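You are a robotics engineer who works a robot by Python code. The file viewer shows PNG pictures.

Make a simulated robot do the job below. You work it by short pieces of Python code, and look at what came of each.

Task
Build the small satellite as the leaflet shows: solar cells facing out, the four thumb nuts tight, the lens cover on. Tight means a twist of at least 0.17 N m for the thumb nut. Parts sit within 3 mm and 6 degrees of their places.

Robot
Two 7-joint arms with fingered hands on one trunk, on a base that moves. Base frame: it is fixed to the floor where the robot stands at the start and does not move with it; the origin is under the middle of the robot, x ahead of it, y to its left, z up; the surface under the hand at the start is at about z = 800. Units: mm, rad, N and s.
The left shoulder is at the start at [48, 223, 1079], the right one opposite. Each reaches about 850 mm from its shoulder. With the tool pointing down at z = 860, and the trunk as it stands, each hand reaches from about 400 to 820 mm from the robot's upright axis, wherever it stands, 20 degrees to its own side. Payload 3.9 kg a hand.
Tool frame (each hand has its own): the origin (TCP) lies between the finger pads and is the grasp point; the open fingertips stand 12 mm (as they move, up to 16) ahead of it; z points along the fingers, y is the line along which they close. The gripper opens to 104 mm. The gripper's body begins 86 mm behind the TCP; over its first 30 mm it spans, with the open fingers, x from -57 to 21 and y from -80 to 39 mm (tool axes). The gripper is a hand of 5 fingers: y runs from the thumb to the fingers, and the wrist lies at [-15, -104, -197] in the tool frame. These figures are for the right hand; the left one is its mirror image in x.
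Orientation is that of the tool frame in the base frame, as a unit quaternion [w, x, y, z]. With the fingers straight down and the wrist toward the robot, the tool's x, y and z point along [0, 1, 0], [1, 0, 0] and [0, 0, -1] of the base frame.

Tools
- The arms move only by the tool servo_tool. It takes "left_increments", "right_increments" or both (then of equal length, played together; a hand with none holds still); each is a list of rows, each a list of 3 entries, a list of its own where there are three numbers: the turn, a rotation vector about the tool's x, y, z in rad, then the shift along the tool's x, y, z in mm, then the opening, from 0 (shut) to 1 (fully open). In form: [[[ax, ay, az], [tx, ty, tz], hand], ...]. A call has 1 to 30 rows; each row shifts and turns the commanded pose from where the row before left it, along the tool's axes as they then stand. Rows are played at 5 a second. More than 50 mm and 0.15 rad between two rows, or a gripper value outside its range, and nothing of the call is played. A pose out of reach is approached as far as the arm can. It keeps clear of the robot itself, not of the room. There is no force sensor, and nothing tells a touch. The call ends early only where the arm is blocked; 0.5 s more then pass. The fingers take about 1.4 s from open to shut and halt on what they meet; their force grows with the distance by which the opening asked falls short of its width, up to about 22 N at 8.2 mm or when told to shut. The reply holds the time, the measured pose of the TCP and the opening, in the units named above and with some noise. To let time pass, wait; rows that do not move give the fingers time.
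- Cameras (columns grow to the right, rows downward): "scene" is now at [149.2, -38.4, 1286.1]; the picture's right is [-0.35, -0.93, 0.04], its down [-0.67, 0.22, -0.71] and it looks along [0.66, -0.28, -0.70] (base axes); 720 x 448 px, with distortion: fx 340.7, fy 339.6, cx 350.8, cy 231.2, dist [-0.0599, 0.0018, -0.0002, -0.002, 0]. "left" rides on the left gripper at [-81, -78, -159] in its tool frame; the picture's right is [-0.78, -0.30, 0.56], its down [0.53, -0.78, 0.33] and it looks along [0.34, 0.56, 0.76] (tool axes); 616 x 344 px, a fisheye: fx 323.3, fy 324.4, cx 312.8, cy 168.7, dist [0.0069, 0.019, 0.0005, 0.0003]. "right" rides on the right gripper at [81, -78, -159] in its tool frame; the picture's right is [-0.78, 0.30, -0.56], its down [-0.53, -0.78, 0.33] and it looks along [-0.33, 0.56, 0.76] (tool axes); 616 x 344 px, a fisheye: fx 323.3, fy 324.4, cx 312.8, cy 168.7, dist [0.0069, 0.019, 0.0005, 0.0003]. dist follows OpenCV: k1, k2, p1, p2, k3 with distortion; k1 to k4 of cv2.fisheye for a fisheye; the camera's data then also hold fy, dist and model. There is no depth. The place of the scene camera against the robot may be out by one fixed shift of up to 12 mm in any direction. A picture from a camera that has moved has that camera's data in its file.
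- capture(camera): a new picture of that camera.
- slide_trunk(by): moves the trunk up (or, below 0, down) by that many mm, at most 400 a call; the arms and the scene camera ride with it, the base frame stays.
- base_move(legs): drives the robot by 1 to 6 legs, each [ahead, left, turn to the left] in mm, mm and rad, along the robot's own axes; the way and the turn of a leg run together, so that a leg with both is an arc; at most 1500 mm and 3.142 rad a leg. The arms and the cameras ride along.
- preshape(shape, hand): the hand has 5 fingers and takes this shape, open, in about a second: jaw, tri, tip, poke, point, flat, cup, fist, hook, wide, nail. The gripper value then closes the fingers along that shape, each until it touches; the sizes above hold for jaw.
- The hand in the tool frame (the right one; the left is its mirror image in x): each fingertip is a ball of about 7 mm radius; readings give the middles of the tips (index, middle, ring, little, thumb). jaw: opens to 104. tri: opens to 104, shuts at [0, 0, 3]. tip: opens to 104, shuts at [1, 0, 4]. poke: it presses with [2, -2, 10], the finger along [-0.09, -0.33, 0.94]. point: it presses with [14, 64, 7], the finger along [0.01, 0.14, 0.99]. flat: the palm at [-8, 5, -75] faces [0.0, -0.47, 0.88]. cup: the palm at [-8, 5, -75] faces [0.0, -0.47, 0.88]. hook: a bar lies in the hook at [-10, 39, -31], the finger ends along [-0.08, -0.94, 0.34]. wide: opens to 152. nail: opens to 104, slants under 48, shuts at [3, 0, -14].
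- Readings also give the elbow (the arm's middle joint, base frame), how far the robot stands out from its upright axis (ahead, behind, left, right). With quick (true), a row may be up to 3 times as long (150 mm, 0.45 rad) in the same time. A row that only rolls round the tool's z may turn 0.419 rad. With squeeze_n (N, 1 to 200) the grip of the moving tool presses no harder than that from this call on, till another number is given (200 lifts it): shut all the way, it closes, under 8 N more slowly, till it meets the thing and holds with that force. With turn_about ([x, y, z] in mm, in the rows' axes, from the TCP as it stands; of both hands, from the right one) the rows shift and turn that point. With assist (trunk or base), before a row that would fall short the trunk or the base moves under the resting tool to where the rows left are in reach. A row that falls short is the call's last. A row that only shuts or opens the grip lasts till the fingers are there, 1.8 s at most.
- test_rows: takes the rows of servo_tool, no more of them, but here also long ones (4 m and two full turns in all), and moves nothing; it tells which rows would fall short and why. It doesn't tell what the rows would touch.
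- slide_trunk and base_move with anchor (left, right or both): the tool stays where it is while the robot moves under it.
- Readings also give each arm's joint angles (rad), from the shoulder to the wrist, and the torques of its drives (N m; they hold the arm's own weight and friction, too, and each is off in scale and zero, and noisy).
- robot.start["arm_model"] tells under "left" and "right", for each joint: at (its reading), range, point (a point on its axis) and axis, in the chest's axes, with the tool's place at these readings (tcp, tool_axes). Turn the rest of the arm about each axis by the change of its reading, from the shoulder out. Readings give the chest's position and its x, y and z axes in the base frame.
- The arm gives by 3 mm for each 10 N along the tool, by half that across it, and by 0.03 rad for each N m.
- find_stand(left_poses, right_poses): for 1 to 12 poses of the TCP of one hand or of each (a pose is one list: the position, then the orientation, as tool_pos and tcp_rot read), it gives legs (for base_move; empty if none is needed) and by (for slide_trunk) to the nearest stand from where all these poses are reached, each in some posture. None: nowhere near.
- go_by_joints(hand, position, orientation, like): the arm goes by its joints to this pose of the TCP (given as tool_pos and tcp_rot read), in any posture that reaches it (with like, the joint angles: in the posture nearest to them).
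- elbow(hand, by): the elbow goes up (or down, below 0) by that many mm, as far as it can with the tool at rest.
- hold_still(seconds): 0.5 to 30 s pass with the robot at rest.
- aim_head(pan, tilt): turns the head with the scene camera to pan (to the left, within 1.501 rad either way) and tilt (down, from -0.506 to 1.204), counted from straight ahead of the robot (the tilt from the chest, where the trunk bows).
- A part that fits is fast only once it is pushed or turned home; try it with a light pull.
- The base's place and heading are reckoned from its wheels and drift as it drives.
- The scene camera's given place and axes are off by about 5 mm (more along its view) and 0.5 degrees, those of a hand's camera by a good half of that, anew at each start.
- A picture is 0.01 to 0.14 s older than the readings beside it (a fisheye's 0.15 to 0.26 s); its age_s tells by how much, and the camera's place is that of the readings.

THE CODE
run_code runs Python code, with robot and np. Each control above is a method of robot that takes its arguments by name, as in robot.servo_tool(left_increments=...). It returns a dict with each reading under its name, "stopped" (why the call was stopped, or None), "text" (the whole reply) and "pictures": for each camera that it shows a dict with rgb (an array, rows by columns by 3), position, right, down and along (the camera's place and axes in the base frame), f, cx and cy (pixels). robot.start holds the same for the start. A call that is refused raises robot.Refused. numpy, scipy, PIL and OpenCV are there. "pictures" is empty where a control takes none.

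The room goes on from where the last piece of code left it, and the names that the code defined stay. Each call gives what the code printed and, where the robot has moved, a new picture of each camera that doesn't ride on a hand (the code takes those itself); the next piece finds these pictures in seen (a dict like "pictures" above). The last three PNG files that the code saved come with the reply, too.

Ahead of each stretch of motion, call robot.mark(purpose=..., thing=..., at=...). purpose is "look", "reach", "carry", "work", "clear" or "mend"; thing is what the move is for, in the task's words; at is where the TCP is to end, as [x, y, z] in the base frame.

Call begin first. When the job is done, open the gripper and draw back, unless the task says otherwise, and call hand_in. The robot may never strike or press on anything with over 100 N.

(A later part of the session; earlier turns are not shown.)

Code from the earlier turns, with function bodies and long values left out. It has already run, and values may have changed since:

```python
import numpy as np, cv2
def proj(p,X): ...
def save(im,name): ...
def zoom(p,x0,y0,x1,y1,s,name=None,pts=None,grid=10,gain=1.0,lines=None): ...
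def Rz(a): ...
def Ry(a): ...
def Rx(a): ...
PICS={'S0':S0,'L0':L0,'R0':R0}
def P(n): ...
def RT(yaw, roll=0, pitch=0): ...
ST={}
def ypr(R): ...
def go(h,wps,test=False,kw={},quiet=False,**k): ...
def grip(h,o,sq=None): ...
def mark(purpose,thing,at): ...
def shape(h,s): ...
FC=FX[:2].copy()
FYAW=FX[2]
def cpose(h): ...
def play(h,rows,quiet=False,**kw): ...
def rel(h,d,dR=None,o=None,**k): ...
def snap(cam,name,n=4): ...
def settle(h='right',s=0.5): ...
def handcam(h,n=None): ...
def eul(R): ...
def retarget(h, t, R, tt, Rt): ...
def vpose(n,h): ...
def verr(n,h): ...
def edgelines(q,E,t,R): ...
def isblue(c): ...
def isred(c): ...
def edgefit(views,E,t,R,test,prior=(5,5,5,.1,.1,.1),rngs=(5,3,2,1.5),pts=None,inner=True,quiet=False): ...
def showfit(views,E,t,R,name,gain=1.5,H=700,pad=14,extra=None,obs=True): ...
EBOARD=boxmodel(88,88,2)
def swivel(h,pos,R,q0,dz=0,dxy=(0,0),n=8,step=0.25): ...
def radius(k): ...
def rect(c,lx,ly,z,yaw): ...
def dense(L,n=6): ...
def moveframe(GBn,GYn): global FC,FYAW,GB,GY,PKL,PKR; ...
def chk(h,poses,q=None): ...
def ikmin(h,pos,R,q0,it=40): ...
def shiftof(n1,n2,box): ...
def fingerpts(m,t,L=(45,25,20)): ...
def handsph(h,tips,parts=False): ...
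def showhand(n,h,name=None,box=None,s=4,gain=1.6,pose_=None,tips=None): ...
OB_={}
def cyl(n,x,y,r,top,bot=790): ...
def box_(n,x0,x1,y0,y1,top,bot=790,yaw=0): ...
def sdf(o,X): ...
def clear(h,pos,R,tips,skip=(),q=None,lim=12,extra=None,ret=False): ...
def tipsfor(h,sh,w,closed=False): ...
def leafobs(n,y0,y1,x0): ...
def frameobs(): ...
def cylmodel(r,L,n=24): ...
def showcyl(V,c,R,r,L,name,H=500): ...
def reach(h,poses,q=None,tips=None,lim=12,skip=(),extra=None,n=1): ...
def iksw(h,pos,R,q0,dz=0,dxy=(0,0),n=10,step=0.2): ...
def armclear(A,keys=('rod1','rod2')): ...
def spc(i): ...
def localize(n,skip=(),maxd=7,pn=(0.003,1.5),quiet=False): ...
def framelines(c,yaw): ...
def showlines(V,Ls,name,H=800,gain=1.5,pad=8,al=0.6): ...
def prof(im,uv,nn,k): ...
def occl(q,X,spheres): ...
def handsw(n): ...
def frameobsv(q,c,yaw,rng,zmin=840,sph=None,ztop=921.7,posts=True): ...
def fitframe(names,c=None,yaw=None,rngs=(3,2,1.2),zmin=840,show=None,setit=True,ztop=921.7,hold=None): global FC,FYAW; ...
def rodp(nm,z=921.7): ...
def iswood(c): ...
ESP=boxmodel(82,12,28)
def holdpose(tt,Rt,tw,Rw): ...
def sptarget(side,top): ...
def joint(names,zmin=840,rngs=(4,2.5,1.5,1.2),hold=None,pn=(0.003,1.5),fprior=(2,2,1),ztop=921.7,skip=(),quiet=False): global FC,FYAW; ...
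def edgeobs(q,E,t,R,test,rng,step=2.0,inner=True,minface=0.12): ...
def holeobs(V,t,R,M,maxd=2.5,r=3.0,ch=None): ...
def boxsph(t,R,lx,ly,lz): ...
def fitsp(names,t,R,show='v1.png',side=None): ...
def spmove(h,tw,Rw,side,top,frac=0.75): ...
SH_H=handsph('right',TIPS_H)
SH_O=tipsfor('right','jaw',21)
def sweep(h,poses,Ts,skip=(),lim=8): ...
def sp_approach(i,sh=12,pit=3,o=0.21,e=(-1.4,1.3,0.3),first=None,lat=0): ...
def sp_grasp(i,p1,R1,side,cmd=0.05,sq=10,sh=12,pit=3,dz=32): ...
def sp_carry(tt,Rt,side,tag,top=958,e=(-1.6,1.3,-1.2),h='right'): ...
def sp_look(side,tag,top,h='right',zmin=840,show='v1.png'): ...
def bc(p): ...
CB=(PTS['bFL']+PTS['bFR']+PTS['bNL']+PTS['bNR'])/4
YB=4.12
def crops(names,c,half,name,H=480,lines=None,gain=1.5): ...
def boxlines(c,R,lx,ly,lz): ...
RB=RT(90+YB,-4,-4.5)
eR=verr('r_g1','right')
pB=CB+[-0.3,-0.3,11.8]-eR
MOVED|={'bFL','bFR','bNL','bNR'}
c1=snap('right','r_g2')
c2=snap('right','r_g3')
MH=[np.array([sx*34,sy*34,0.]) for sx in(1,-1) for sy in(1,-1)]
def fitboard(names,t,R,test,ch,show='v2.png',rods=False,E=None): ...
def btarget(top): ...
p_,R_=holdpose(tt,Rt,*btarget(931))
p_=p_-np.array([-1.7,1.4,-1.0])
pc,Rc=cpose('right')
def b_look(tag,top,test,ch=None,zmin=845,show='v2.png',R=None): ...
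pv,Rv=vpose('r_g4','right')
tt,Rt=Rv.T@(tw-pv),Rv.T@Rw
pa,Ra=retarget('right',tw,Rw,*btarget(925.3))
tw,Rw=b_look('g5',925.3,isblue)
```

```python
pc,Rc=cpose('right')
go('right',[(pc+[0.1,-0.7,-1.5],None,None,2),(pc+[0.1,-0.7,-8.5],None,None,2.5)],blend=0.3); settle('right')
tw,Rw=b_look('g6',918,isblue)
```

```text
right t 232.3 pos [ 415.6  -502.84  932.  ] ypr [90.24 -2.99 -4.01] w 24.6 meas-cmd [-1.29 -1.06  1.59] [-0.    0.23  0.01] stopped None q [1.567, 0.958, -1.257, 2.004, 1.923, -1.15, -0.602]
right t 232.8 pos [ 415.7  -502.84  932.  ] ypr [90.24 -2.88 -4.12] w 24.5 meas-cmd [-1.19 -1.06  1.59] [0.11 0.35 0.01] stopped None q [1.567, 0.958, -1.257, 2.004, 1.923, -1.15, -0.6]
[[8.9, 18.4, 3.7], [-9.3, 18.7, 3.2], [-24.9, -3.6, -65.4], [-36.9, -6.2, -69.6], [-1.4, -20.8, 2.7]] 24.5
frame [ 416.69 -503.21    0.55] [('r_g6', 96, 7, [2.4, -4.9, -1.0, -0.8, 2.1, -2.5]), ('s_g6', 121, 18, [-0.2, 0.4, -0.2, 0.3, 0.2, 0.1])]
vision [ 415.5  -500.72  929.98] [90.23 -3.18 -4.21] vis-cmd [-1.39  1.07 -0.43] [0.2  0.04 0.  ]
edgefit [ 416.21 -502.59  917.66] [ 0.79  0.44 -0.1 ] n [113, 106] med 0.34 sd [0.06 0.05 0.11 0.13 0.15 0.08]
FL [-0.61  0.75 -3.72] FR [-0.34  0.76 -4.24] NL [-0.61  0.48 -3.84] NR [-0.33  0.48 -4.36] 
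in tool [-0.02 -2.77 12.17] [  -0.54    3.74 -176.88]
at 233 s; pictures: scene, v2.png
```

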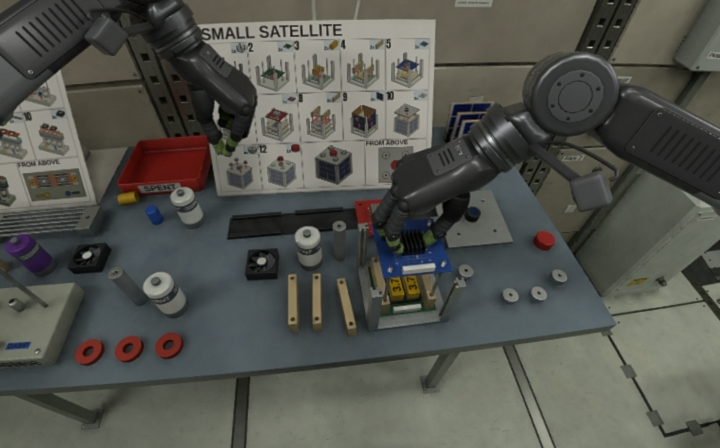

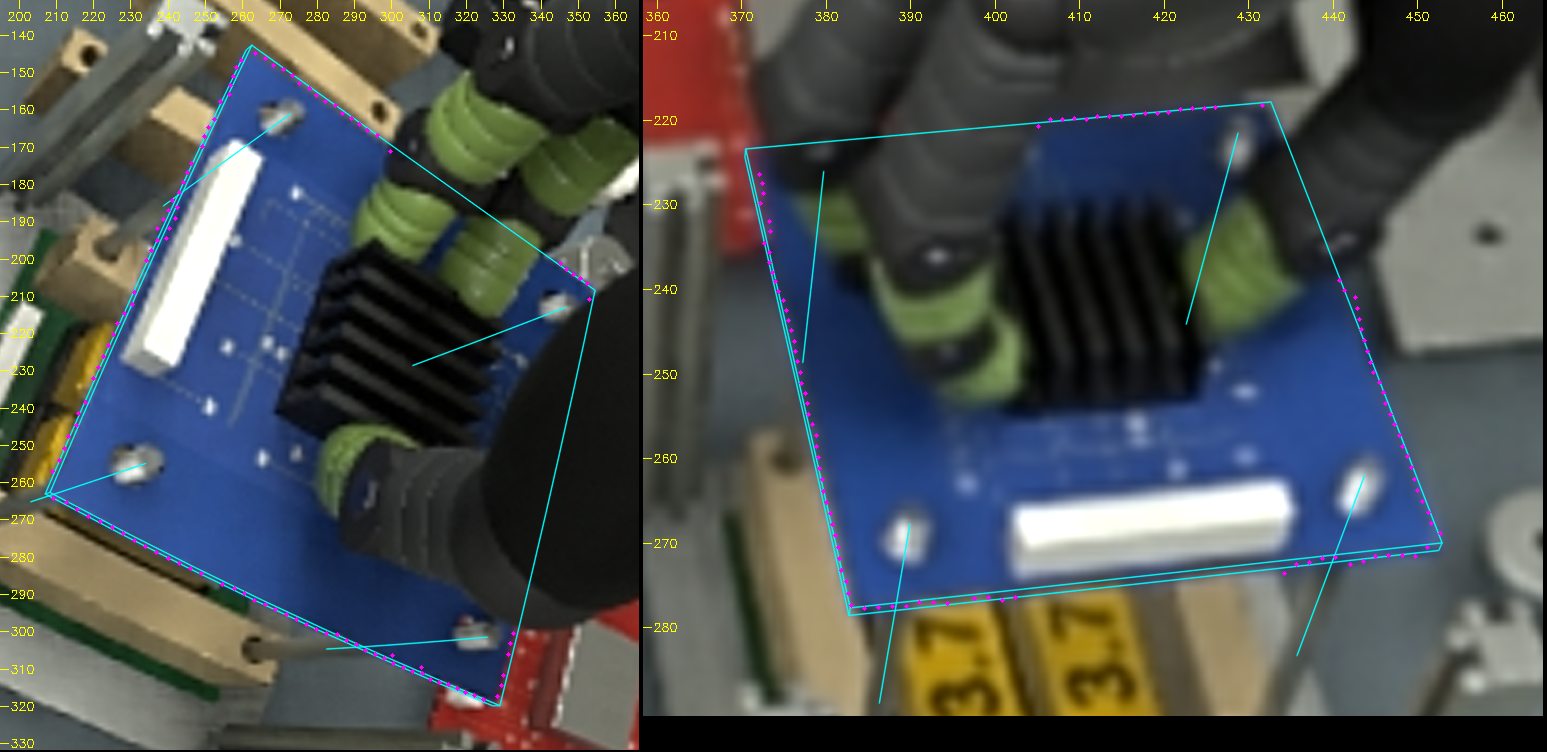

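```python
pc,Rc=cpose('right')
go('right',[(pc+[0.4,-0.5,-12],None,None,5),(pc+[0.7,-1.2,-62],None,None,10),(pc+[0.7,-1.3,-74],None,None,5)],blend=4); settle('right')
tw,Rw=b_look('g7',843.5,isblue,zmin=860)
```

```text
right t 235.5 pos [ 417.3  -504.04  857.5 ] ypr [90.24 -3.1  -4.01] w 25.2 meas-cmd [-0.29 -0.96  1.09] [-0.    0.12  0.  ] stopped None q [1.412, 0.967, -1.311, 2.005, 1.808, -1.037, -0.677]
right t 236.0 pos [ 417.3  -504.14  857.4 ] ypr [90.25 -2.88 -3.89] w 25.2 meas-cmd [-0.29 -1.06  0.99] [-0.12  0.35  0.01] stopped None q [1.414, 0.967, -1.311, 2.005, 1.806, -1.038, -0.677]
[[8.9, 18.4, 3.7], [-9.3, 18.7, 3.2], [-24.9, -3.6, -65.4], [-36.9, -6.2, -69.6], [-1.4, -20.8, 2.7]] 25.2
frame [ 416.86 -503.08    0.62] [('r_g7', 123, 3, [1.3, -1.4, -0.7, -0.1, 2.4, -3.3]), ('s_g7', 137, 16, [-0.2, 1.2, -0.4, 0.8, 0.2, 0.1])]
vision [ 416.16 -501.11  856.44] [90.28 -3.03 -4.08] vis-cmd [-1.42  1.98  0.03] [0.07 0.19 0.05]
edgefit [ 416.98 -502.78  843.64] [1.19 0.45 0.6 ] n [85, 68] med 0.21 sd [0.07 0.05 0.12 0.13 0.17 0.1 ]
FL [ -0.23   0.64 -78.14] FR [  0.45   0.65 -78.68] NL [ -0.22  -0.04 -77.44] NR [  0.46  -0.03 -77.97] 
in tool [-0.13 -2.59 12.67] [  -0.88    3.58 -176.31]
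at 236 s; pictures: scene, v2.png
```

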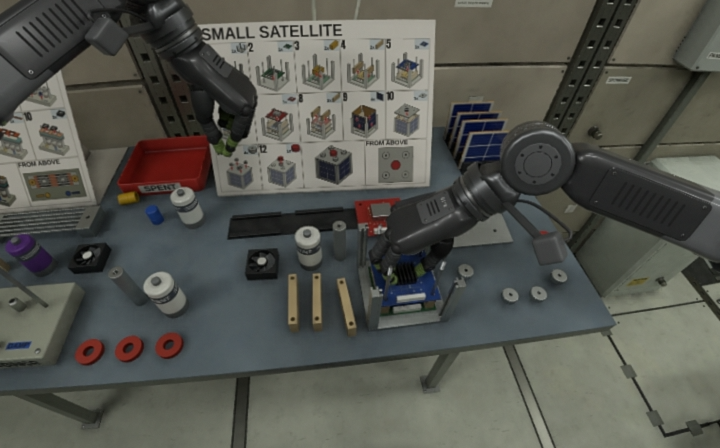

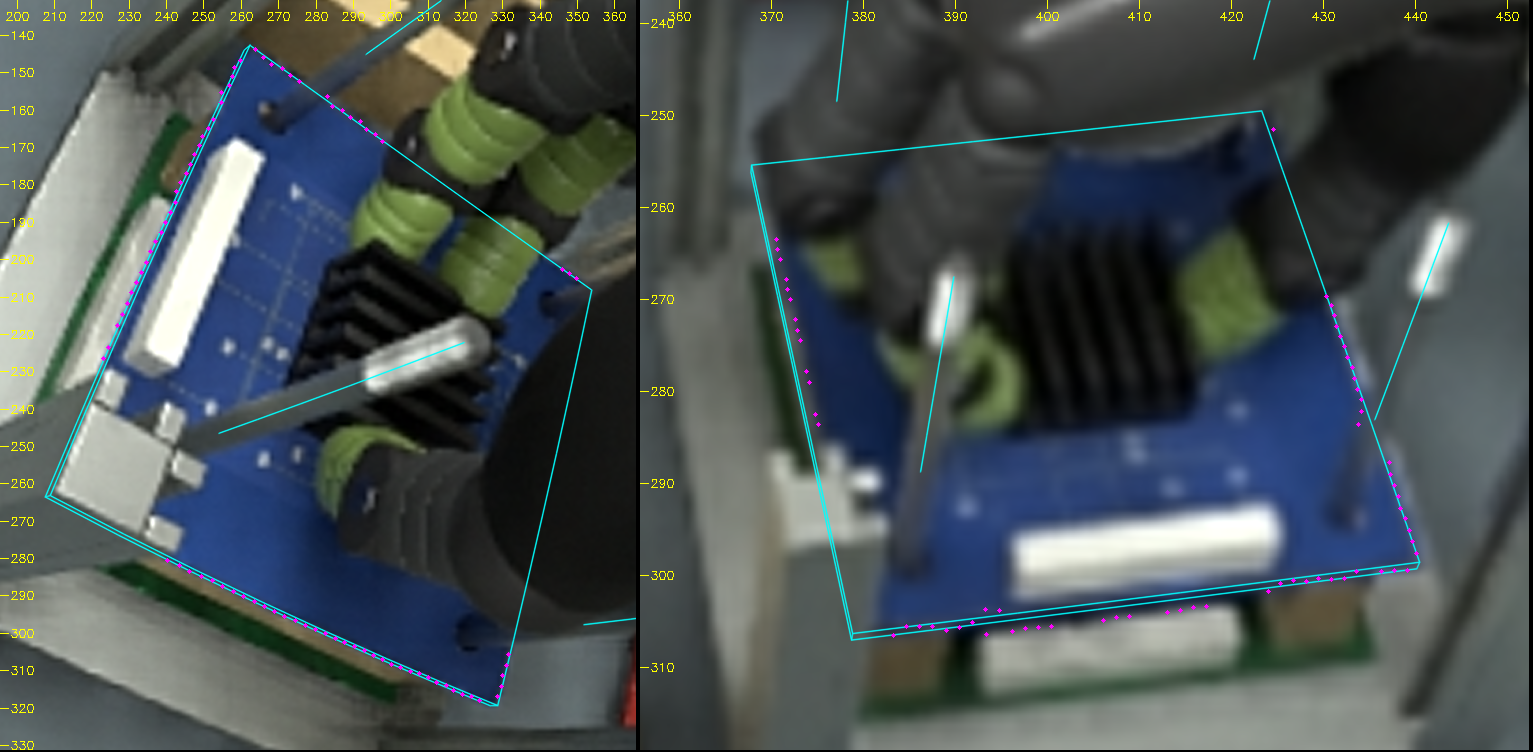

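```python
mark('work','blue board',cpose('right')[0]+[0,0,-2.5])
rel('right',(0,0,-2.5),v=3,quiet=True)
mark('clear','blue board',cpose('right')[0]+[0,0,95])
play('right',[[[0,0,0],[0,0,0],0.27],[[0,0,0],[0,0,0],0.33]])
box_('heatsink',FC[0]-14,FC[0]+14,FC[1]-14,FC[1]+14,857.3); box_('board',FC[0]-44,FC[0]+44,FC[1]-44,FC[1]+44,843.3)
for i in (3,4):
  c,y=spc(i)
  for pit in (3,8,12):
    for sh in (6,10):
        R1=RT(90+y,0,pit); p1=np.r_[c[:2],819.5]+R1[:,0]*sh+Rz(y)@[0,1,0]
        print(i,pit,sh,clear('right',p1,R1,tipsfor('right','jaw',20),skip=['table']+['sp%d'%k for k in range(1,i+1)],lim=12))
for side in 'RL':
  for pit in (3,10):
    for sh in (6,10):
        Rt_=Rx(-pit)@Rz(9)@Ry(180); tt_=Rx(-pit)@np.array([-sh,-sh*0.16-2,-8.5])
        print(side,pit,sh,[(top,sweep('right',[holdpose(tt_,Rt_,*sptarget(side,top))],[SH_H,tipsfor('right','jaw',19)],lim=5)) for top in (872,880,900)])
```

```text
right t 237.8 pos [ 418.1  -501.64  857.3 ] ypr [90.35 -3.11 -4.  ] w 32.7 meas-cmd [0.51 1.44 3.39] [-0.01  0.12  0.12] stopped None q [1.438, 0.969, -1.342, 2.002, 1.817, -1.021, -0.681]
3 3 6 [(1.1, 'sp4', 'thumbtip')]
3 3 10 [(0.9, 'sp4', 'thumbtip')]
3 8 6 [(2.2, 'sp4', 'thumbtip')]
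3 8 10 [(2.1, 'sp4', 'thumbtip')]
3 12 6 [(3.4, 'sp4', 'thumbtip')]
3 12 10 [(3.2, 'sp4', 'thumbtip')]
4 3 6 [(6.8, 'sp5', 'thumbtip'), (9.9, 'bottle2', 'little')]
4 3 10 [(7.3, 'sp5', 'thumbtip')]
4 8 6 [(8.7, 'sp5', 'thumbtip')]
4 8 10 [(9.2, 'sp5', 'thumbtip')]
4 12 6 [(9.7, 'sp5', 'thumbtip')]
4 12 10 [(10.3, 'sp5', 'thumbtip')]
R 3 6 [(872, {'heatsink': (-5.6, 'middletip'), 'rodFL': (2.0, 'little')}), (880, {'rodFL': (2.0, 'little'), 'heatsink': (2.3, 'middletip')}), (900, {})]
R 3 10 [(872, {'heatsink': (-5.6, 'middletip'), 'rodFL': (3.3, 'little')}), (880, {'heatsink': (2.3, 'middletip'), 'rodFL': (3.3, 'little')}), (900, {})]
R 10 6 [(872, {'heatsink': (-6.1, 'middletip'), 'rodFL': (-2.7, 'little')}), (880, {'rodFL': (-2.7, 'little'), 'heatsink': (0.5, 'middletip')}), (900, {'rodFL': (1.4, 'little')})]
R 10 10 [(872, {'heatsink': (-6.1, 'middletip'), 'rodFL': (-0.4, 'little')}), (880, {'rodFL': (-0.4, 'little'), 'heatsink': (0.5, 'middletip')}), (900, {'rodFL': (3.1, 'little')})]
L 3 6 [(872, {'postFL': (3.6, 'littletip'), 'heatsink': (0.0, 'thumbtip')}), (880, {'postFL': (3.6, 'littletip')}), (900, {'postFL': (3.8, 'littletip')})]
L 3 10 [(872, {'heatsink': (0.0, 'thumbtip')}), (880, {}), (900, {})]
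L 10 6 [(872, {'postFL': (3.8, 'littletip'), 'heatsink': (1.4, 'thumbtip')}), (880, {'postFL': (3.8, 'littletip')}), (900, {'postFL': (3.9, 'littletip')})]
L 10 10 [(872, {'heatsink': (1.4, 'thumbtip')}), (880, {}), (900, {})]
at 238 s; pictures: scene
```

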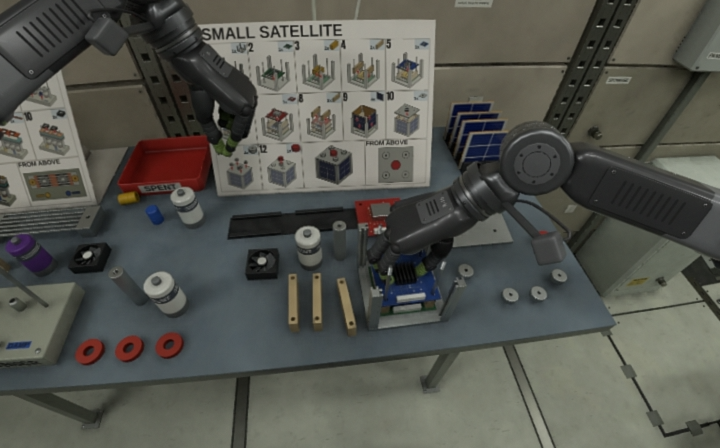

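```python
def sp_approach(i,sh=12,pit=3,o=0.21,e=(-1.4,1.3,0.3),first=None,lat=0,pre=None,z=818):
    c,y=spc(i); R1=RT(90+y,0,pit); p1=np.r_[c[:2],z]+R1[:,0]*sh+Rz(y)@[0,lat,0]-np.array(e)
    pc,Rc=cpose('right'); MOVED.update({'sp%da'%i,'sp%db'%i})
    if pre:
        go('right',first+[(np.r_[p1[:2],945],R1,0.6,40)],blend=22,quiet=True); mark('reach','spacer',p1); shape('right',pre)
        go('right',[(p1+[0,0,60],R1,o+0.05,28),(p1+[0,0,28],R1,o,20)],blend=10)
    else:
        mark('reach','spacer',p1)
        go('right',(first or [])+[(np.r_[p1[:2],950],R1,o,40),(p1+[0,0,28],R1,o,28)],blend=22)
    settle('right'); print(ST['right_fingertips'])
    n='r_sp%da'%i; snap('right',n); snap('scene','s_sp%da'%i); localize(n); eR=verr(n,'right')
    q=handcam('right',n); pc,Rc=cpose('right'); t0=Rc.T@(np.r_[c[:2],828.1]-pc-eR)
    tt,Rt=edgefit([q],ESP,t0,Rc.T@Rz(y),iswood,prior=(3,3,0.1,.005,.005,.01),rngs=(4,3,2,1.5))
    print('expected',t0,'want',Rc.T@(np.r_[c[:2],828.1]-pc-np.array(e)))
    zoom(PICS[n],160,100,460,344,4,'v1.png',gain=1.5,lines=edgelines(q,ESP,tt,Rt))
    return p1,R1,Rc@tt+pc-np.r_[c[:2],828.1]+np.array(e)
pc,Rc=cpose('right')
p1,R1,d1=sp_approach(3,sh=9,pit=8,o=0.19,lat=1.2,pre='jaw',first=[(pc+[0,0,45],None,None,16),(pc+[0,0,97],None,None,30)])
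print('correction',d1)
localize('s_sp3a')
t_,R_=edgefit([P('s_sp3a')],EBOARD,np.r_[FC[:2],843.3],Rz(FYAW),isblue,prior=(3,3,3,.02,.02,.02),rngs=(3,2,1.5))
zoom(PICS['s_sp3a'],340,200,480,340,6,'v2.png',gain=1.5)
```

```text
jaw [[6.6, 57.0, 4.1], [-10.9, 59.4, 4.2], [-26.8, 53.3, 0.7], [-43.2, 46.9, -15.0], [-0.4, -59.1, 2.8]] 102.7
right t 244.2 pos [ 399.59 -339.44  847.6 ] ypr [89.99  0.11  8.02] w 21.2 meas-cmd [-1.76  0.99  1.9 ] [-0.02  0.11  0.16] stopped None q [1.613, 0.394, -1.534, 1.85, 1.553, -1.091, -0.131]
right t 244.7 pos [ 399.79 -339.74  847.4 ] ypr [89.99  0.11  8.02] w 20.5 meas-cmd [-1.56  0.69  1.7 ] [-0.02  0.11  0.16] stopped None q [1.613, 0.394, -1.534, 1.85, 1.553, -1.091, -0.133]
[[6.0, 17.6, 4.3], [-11.7, 16.8, 4.1], [-27.8, 18.1, 0.3], [-43.3, 19.8, -11.6], [0.1, -17.3, 2.9]]
r_sp3a loc 4 med 0.20 [-0.05  0.22 -1.6  -0.6   2.19 -0.68] bad set()
vision [ 399.36 -338.68  847.03] [89.71  0.17  7.88] vis-cmd [-1.99  1.76  1.33] [ 0.12  0.17 -0.13]
edgefit [-9.9   1.07 18.98] [  0.33  -8.39 179.35] n [102] med 0.20 sd [0.07 0.06 0.03 0.16 0.28 0.17]
expected [-9.6   0.99 18.98] want [-9.    1.3  17.89]
correction [ 0.89 -0.38 -1.05]
s_sp3a loc 11 med 0.08 [-0.04 -0.56  0.18 -0.25 -0.05 -0.26] bad set()
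edgefit [ 415.01 -502.61  845.1 ] [ 1.16 -0.23 -1.13] n [116] med 0.17 sd [0.58 0.29 0.96 0.33 0.27 0.22]
at 245 s; pictures: scene, v1.png, v2.png
```

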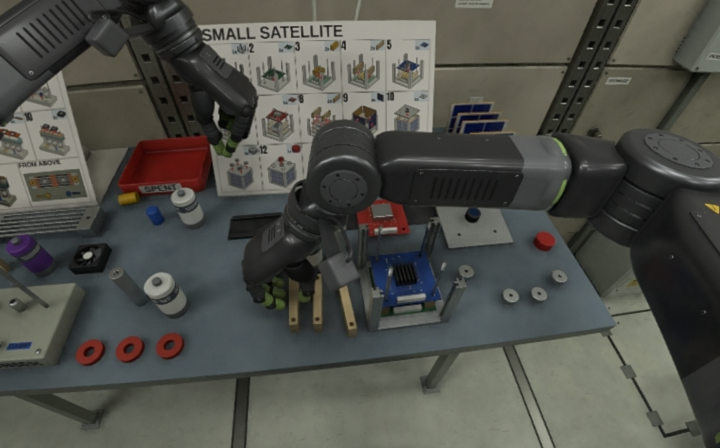

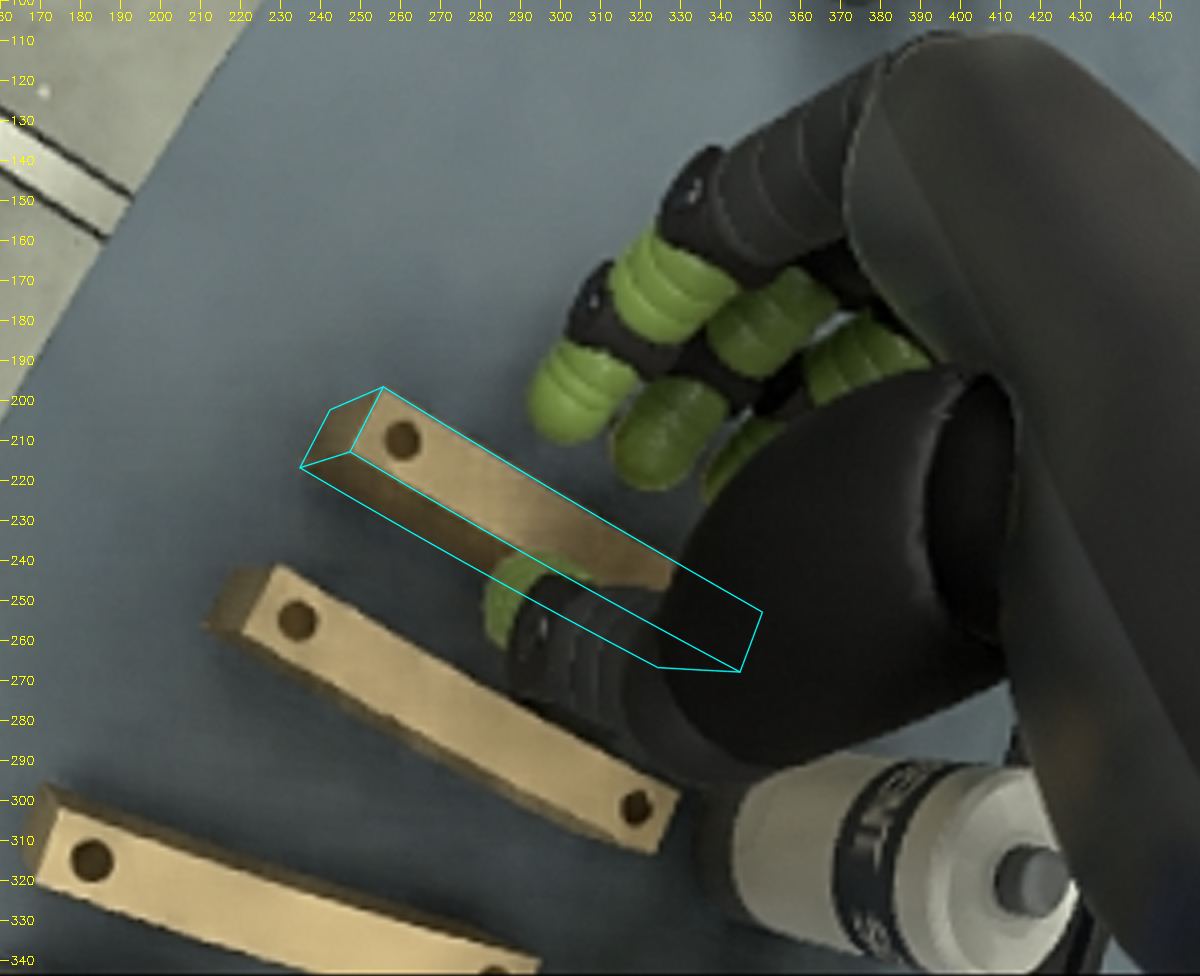

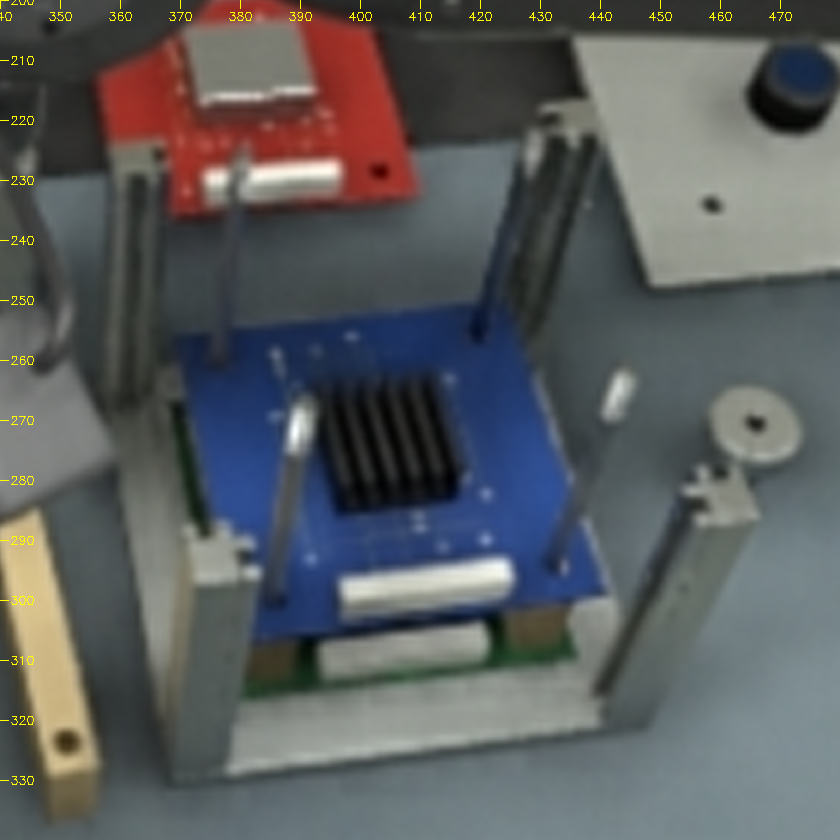

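```python
def sp_grasp(i,p1,R1,side,cmd=0.04,sq=8,sh=12,pit=3,dz=32,dep=10):
    go('right',[(p1,R1,None,9)],quiet=True)
    grip('right',cmd,sq)
    mark('carry','spacer',sptarget(side,875)[0])
    rel('right',(0,0,dz),v=12,quiet=True); settle('right'); print(ST['right_fingertips'])
    n='r_sp%db'%i; snap('right',n); q=handcam('right',n); OB_.pop('sp%d'%i,None); best=None
    for yw in (3,7,11):
      for pt in (pit,pit/3):
        Rt_=Rx(-pt)@Rz(yw)@Ry(182); tt_=Rx(-pt)@np.array([-sh,-sh*np.sin(np.radians(yw))-1.5,-dep+1.5])
        t_,R_=edgefit([q],ESP,tt_,Rt_,iswood,prior=(3,2,0.6,.05,.05,.1),rngs=(6,4,2,1.5),quiet=True); k=len(edgefit.OB[0][1])
        if best is None or k>best[0]: best=(k,t_,R_)
    tt,Rt=edgefit([q],ESP,best[1],best[2],iswood,prior=(3,2,1.5,.05,.05,.1),rngs=(2,1.5))
    showfit([q],ESP,tt,Rt,'v1.png',gain=1.5,pad=30)
    return tt,Rt
tt,Rt=sp_grasp(3,p1+d1*[1,1,0.5],R1,'L',sh=9,pit=8)
zoom(snap('scene','s_sp3b'),240,240,380,350,6,'v2.png',gain=1.5)
print(sweep('right',[holdpose(tt,Rt,*sptarget('L',top)) for top in (876,895,915)],[handsph('right',ST['right_fingertips']),SH_O]),ypr(holdpose(tt,Rt,*sptarget('L',900))[1]))
```

```text
right t 247.3 pos [ 402.29 -340.84  817.8 ] ypr [89.88  0.11  8.02] w 9.5 meas-cmd [ 0.04 -0.02  0.62] [-0.02  0.11  0.04] stopped None q [1.56, 0.394, -1.566, 1.834, 1.499, -1.054, -0.148]
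[[6.0, 11.9, 4.1], [-11.9, 10.7, 3.1], [-28.0, 8.8, 0.6], [-41.8, 9.5, -11.9], [0.8, -10.1, 3.0]]
right t 249.1 pos [ 402.29 -341.94  850.7 ] ypr [89.88  0.11  8.02] w 9.0 meas-cmd [ 0.04 -1.12  1.52] [-0.02  0.11  0.04] stopped None q [1.606, 0.398, -1.52, 1.848, 1.553, -1.105, -0.136]
[[6.0, 11.9, 4.1], [-11.9, 10.7, 3.1], [-28.0, 8.8, 0.6], [-41.7, 9.1, -11.9], [-0.6, -11.8, 2.3]]
edgefit [-9.39 -2.   -8.23] [   5.9    -3.41 -178.94] n [75] med 0.14 sd [0.14 0.24 0.42 0.17 0.25 0.21]
{'heatsink': (2.1, 'thumbtip'), 'rodFL': (5.6, 'littletip'), 'postFL': (7.5, 'littletip')} [96.51 -0.7   3.5 ]
at 249 s; pictures: scene, v1.png, v2.png
```

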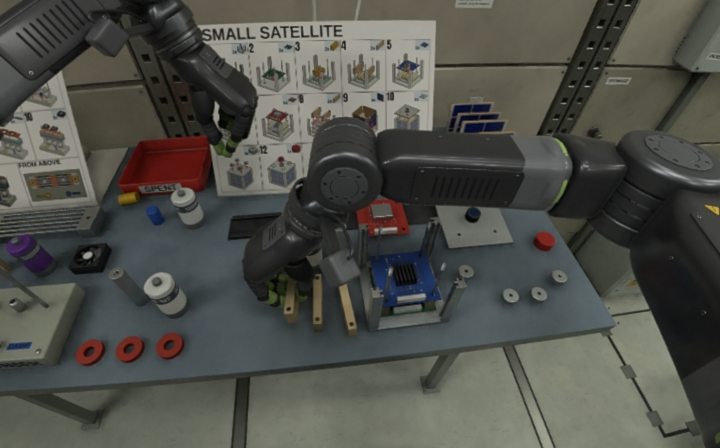

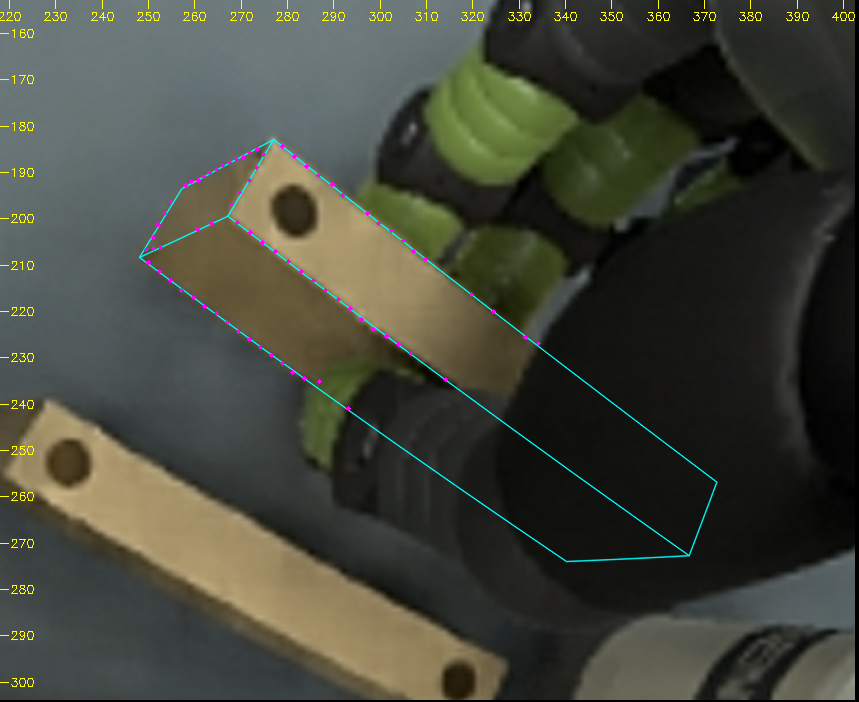

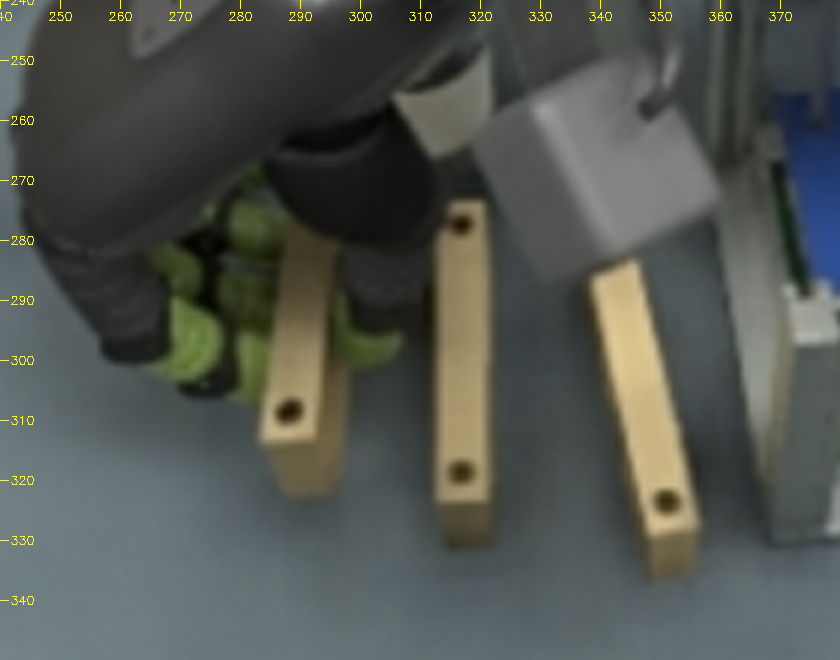

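```python
tw,Rw=sp_carry(tt,Rt,'L','h1',top=955,e=(-1.7,1.5,-0.6))
```

```text
right t 251.4 pos [ 408.7  -471.34  948.2 ] ypr [96.34 -0.84  3.49] w 8.8 meas-cmd [-0.11 -1.19  1.05] [ 0.03 -0.13 -0.17] stopped None q [1.672, 0.777, -1.288, 1.939, 1.916, -1.304, -0.522]
right t 251.9 pos [ 408.8  -471.64  948.  ] ypr [96.33 -0.72  3.6 ] w 8.8 meas-cmd [-0.01 -1.49  0.85] [-0.09 -0.03 -0.17] stopped None q [1.672, 0.777, -1.288, 1.939, 1.916, -1.304, -0.52]
[[6.7, 11.4, 3.9], [-11.1, 11.7, 3.8], [-27.8, 8.8, -0.1], [-41.7, 9.1, -11.9], [-0.6, -11.8, 2.3]]
frame [ 416.69 -503.17    0.65] [('r_h1', 145, 3, [3.7, -0.5, -0.8, -1.7, 1.9, -2.1]), ('s_h1', 201, 16, [-0.3, 1.2, -0.1, 0.7, 0.2, 0.2])]
vision [ 408.09 -470.25  947.08] [96.12 -0.77  3.42] vis-cmd [-0.72 -0.1  -0.07] [ 0.09 -0.06 -0.39]
edgefit [ 417.22 -472.2   958.38] [1.25 0.6  0.72] n [68, 98] med 0.16 sd [0.07 0.05 0.13 0.14 0.24 0.11]
holes [('r_h1', [[0.4, 0.32]]), ('s_h1', [[0.07, 0.3]])]
F bottom hole-rod [ 0.54 -2.38  8.26] top [ 0.9  -2.67]
N bottom hole-rod [ 0.56 -3.1   9.11] top [ 0.92 -3.38]
in tool [ -9.02  -3.57 -10.99] [   4.89   -3.95 -178.22]
at 252 s; pictures: scene, v1.png
```

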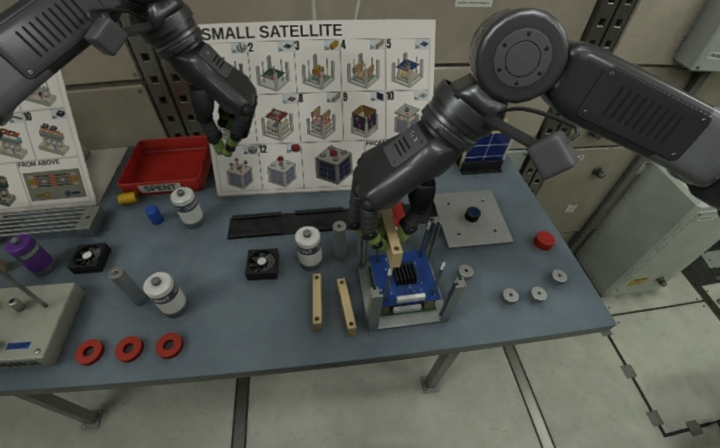

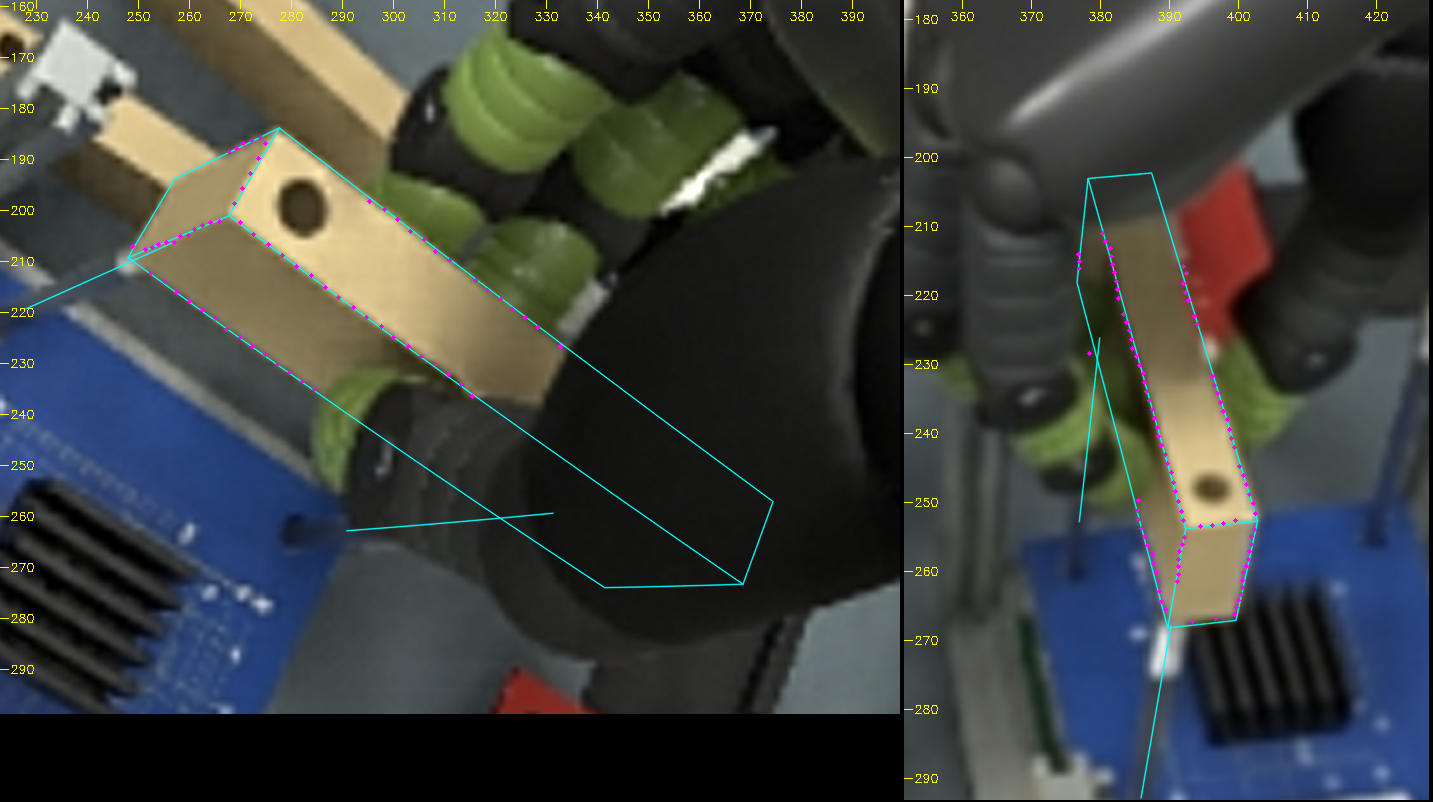

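```python
pa,Ra=spmove('right',tw,Rw,'L',952.0,frac=0.8)
pa=pa+[0.3,-0.8,0]
go('right',[(pa,Ra,None,5)]); settle('right')
tw,Rw=sp_look('L','h2',952)
```

```text
right t 253.0 pos [ 409.1  -468.84  942.1 ] ypr [96.23 -1.07  3.62] w 8.5 meas-cmd [ 0.7  -0.83  1.44] [0.4  0.21 0.2 ] stopped None q [1.662, 0.773, -1.295, 1.951, 1.894, -1.288, -0.515]
right t 253.5 pos [ 408.9  -468.74  942.  ] ypr [96.23 -1.07  3.62] w 8.5 meas-cmd [ 0.5  -0.73  1.34] [0.4  0.21 0.2 ] stopped None q [1.66, 0.773, -1.295, 1.951, 1.894, -1.288, -0.513]
[[6.7, 11.4, 3.9], [-10.8, 11.7, 3.1], [-28.4, 7.4, -0.5], [-41.7, 9.1, -11.9], [-0.6, -11.8, 2.3]]
frame [ 416.76 -503.31    0.58] [('r_h2', 146, 4, [2.2, -1.8, -0.7, -0.0, 1.9, -2.0]), ('s_h2', 188, 16, [-0.1, 1.3, 0.1, 0.6, 0.0, 0.3])]
vision [ 407.14 -467.11  940.47] [96.19 -1.28  3.52] vis-cmd [-1.25  0.9  -0.19] [0.52 0.   0.16]
edgefit [ 415.54 -469.58  952.46] [-0.01  1.15 -1.3 ] n [71, 102] med 0.14 sd [0.06 0.06 0.13 0.14 0.23 0.12]
holes [('r_h2', [[0.57, 0.17]]), ('s_h2', [[0.06, 0.18]])]
F bottom hole-rod [-0.25 -0.07  3.54] top [-0.88 -0.64]
N bottom hole-rod [-0.23  0.66  2.  ] top [-0.87  0.1 ]
in tool [ -8.35  -4.07 -11.58] [   6.24   -4.51 -179.64]
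at 253 s; pictures: scene, v1.png
```

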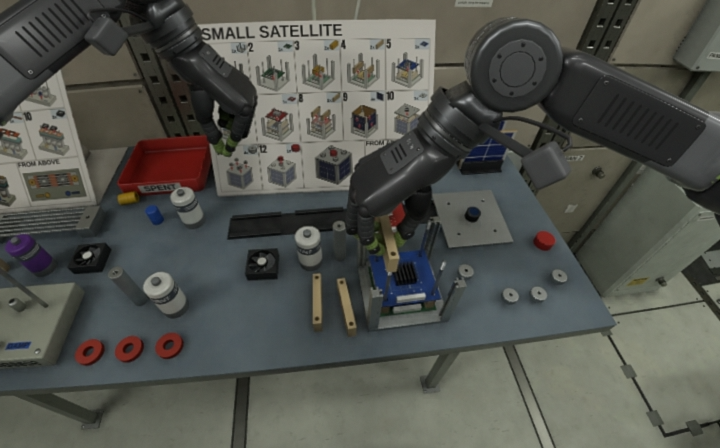

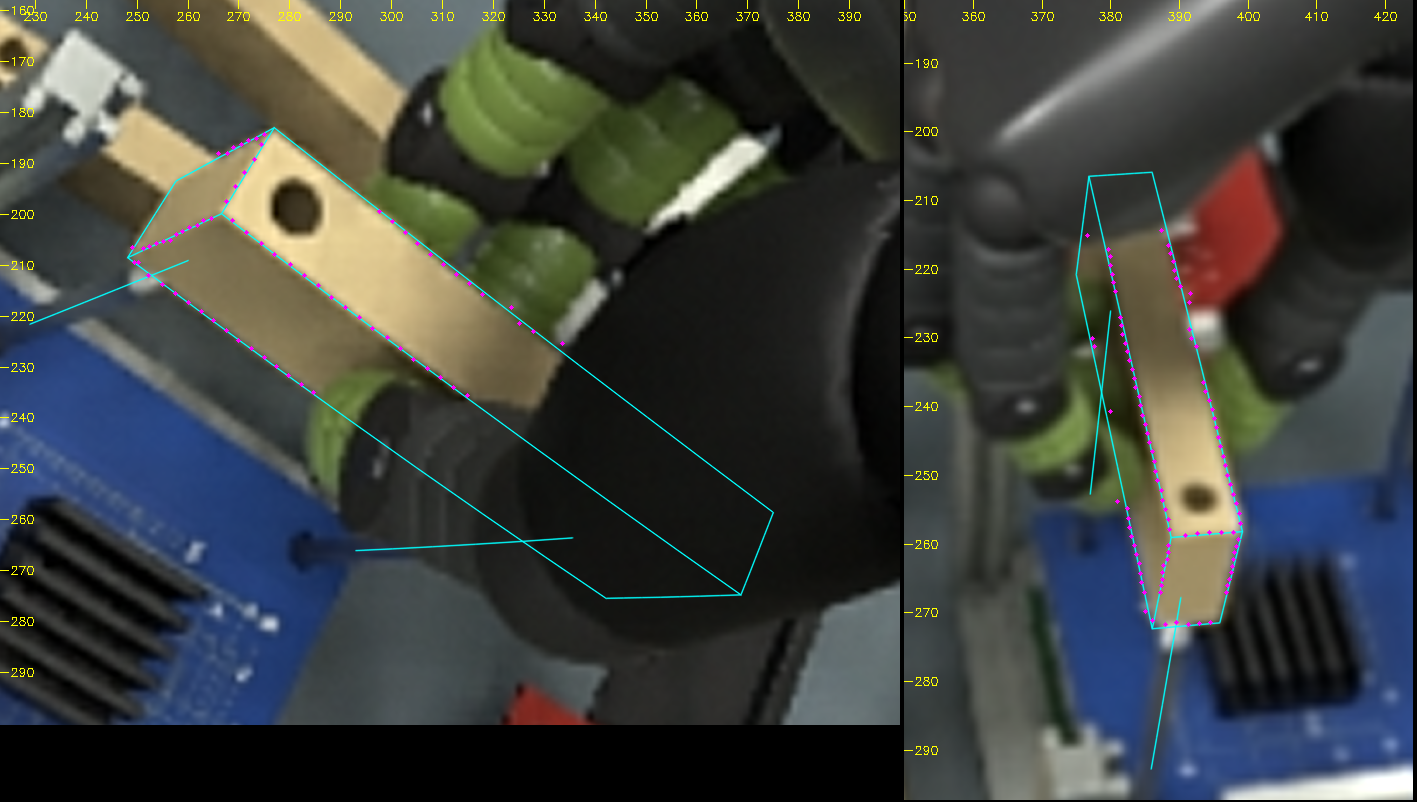

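```python
pa,Ra=spmove('right',tw,Rw,'L',951.0,frac=0.5)
go('right',[(pa+[0,-0.1,0],Ra,None,3),(pa+[0,-0.2,-11],None,None,3)],blend=0.3); settle('right')
tw,Rw=sp_look('L','h3',940)
```

```text
right t 254.8 pos [ 409.5  -469.44  929.4 ] ypr [96.32 -0.34  4.15] w 8.5 meas-cmd [ 0.68 -1.06  1.14] [ 0.37  0.22 -0.02] stopped None q [1.639, 0.77, -1.309, 1.946, 1.878, -1.285, -0.522]
right t 255.3 pos [ 409.5  -469.44  929.5 ] ypr [96.32 -0.34  4.27] w 8.5 meas-cmd [ 0.68 -1.06  1.24] [ 0.26  0.22 -0.02] stopped None q [1.639, 0.77, -1.307, 1.946, 1.878, -1.286, -0.522]
[[6.7, 11.4, 3.9], [-10.8, 11.7, 3.1], [-28.4, 7.4, -0.5], [-41.7, 9.1, -11.9], [-0.6, -11.8, 2.3]]
frame [ 416.62 -503.16    0.6 ] [('r_h3', 128, 3, [2.2, -3.6, -1.2, -0.6, 3.1, -0.8]), ('s_h3', 170, 16, [-0.2, 0.8, -0.0, 0.4, 0.1, 0.1])]
vision [ 407.74 -467.88  927.65] [96.2  -0.49  4.05] vis-cmd [-1.08  0.5  -0.62] [ 0.49  0.09 -0.14]
edgefit [ 416.1  -470.26  939.77] [ 0.61  0.85 -0.49] n [69, 97] med 0.16 sd [0.06 0.06 0.12 0.14 0.2  0.12]
holes [('r_h3', [[0.45, 0.13]]), ('s_h3', [[1.96, 0.59], [0.08, 0.16]])]
F bottom hole-rod [ 0.07 -0.69 -9.64] top [-0.16 -1.1 ]
N bottom hole-rod [  0.07  -0.69 -10.22] top [-0.16 -1.1 ]
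in tool [ -8.16  -4.12 -11.79] [   5.62   -4.83 -179.6 ]
at 255 s; pictures: scene, v1.png
```

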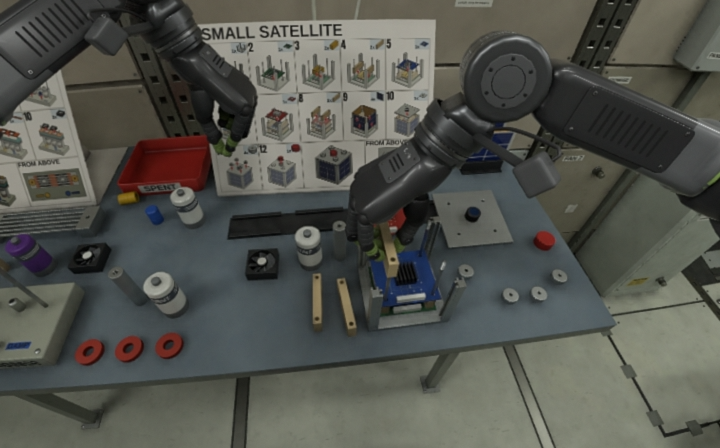

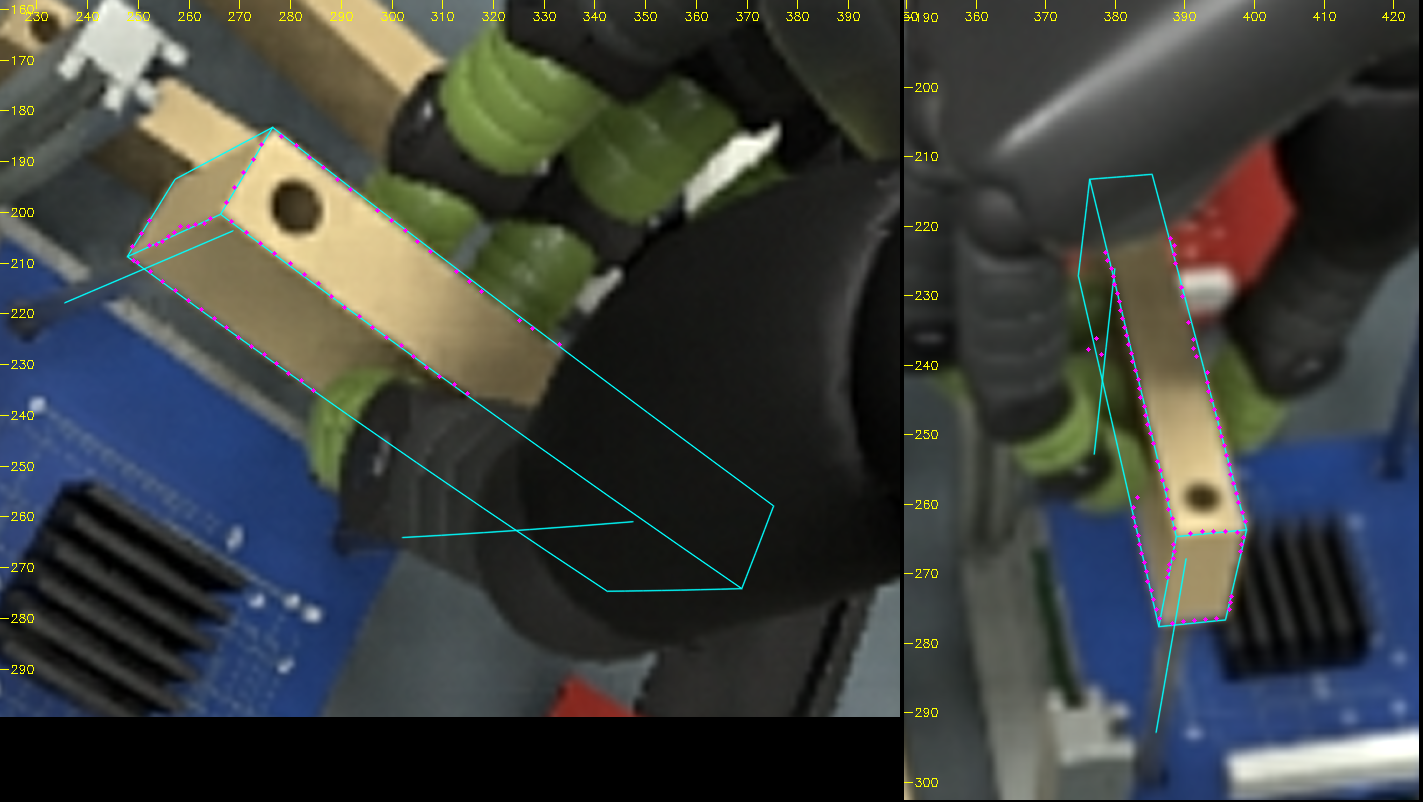

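```python
pc,Rc=cpose('right')
go('right',[(pc+[0.1,0.4,-12],None,None,6),(pc+[0.3,0.0,-60.5],None,None,10)],blend=5)
c1=snap('right','r_h4')
mark('clear','spacer',pc+[0,0,20])
play('right',[[[0,0,0],[0,0,0],0.12],[[0,0,0],[0,0,0],0.18]])
c2=snap('right','r_h5')
save(np.hstack([zoom(c1,200,130,400,330,4,gain=1.7),zoom(c2,200,130,400,330,4,gain=1.7)]),'v3.png')
pc,Rc=cpose('right')
p1,R1,d1=sp_approach(4,sh=9,pit=1,o=0.20,lat=0.5,e=(-1.6,1.5,0.6),first=[(pc+[0,0,35],None,None,16),(pc+[0,0,85],None,None,30)])
print('correction',d1)
zoom(PICS['s_sp4a'],300,200,480,340,6,'v2.png',gain=1.5)
```

```text
right t 257.4 pos [ 409.2  -469.24  868.7 ] ypr [96.32 -0.34  4.15] w 9.0 meas-cmd [ 0.08 -0.86  0.94] [ 0.37  0.22 -0.02] stopped None q [1.541, 0.785, -1.382, 1.963, 1.777, -1.183, -0.564]
right t 258.7 pos [ 409.1  -468.74  869.2 ] ypr [96.32 -0.34  4.15] w 19.2 meas-cmd [-0.02 -0.36  1.44] [ 0.37  0.22 -0.02] stopped None q [1.541, 0.785, -1.382, 1.963, 1.777, -1.183, -0.562]
right t 261.5 pos [ 398.89 -376.54  844.7 ] ypr [87.25  0.09  1.15] w 20.8 meas-cmd [ 0.14 -0.94 -0.7 ] [-0.14  0.09  0.06] stopped None q [1.534, 0.581, -1.475, 1.976, 1.534, -1.007, -0.168]
right t 262.0 pos [ 398.79 -376.64  844.7 ] ypr [87.25  0.09  1.15] w 20.8 meas-cmd [ 0.04 -1.04 -0.7 ] [-0.14  0.09  0.06] stopped None q [1.534, 0.583, -1.475, 1.976, 1.534, -1.007, -0.168]
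[[6.0, 18.6, 3.7], [-10.7, 16.5, 4.2], [-26.8, 18.3, -0.1], [-42.9, 19.7, -12.1], [0.1, -18.7, 3.1]]
r_sp4a loc 3 med 0.14 [ 0.87 -0.04 -1.81 -0.46  1.48 -0.45] bad set()
vision [ 397.28 -374.47  844.76] [87.15  0.08  1.06] vis-cmd [-1.48  1.13 -0.64] [-0.06  0.08 -0.04]
edgefit [-9.11  0.43 16.67] [  0.12  -1.08 179.95] n [110] med 0.20 sd [0.06 0.05 0.03 0.12 0.11 0.12]
expected [-8.86  0.15 16.66] want [-9.   -0.19 17.91]
correction [0.14 0.63 1.23]
at 262 s; pictures: scene, v3.png, v1.png, v2.png
```

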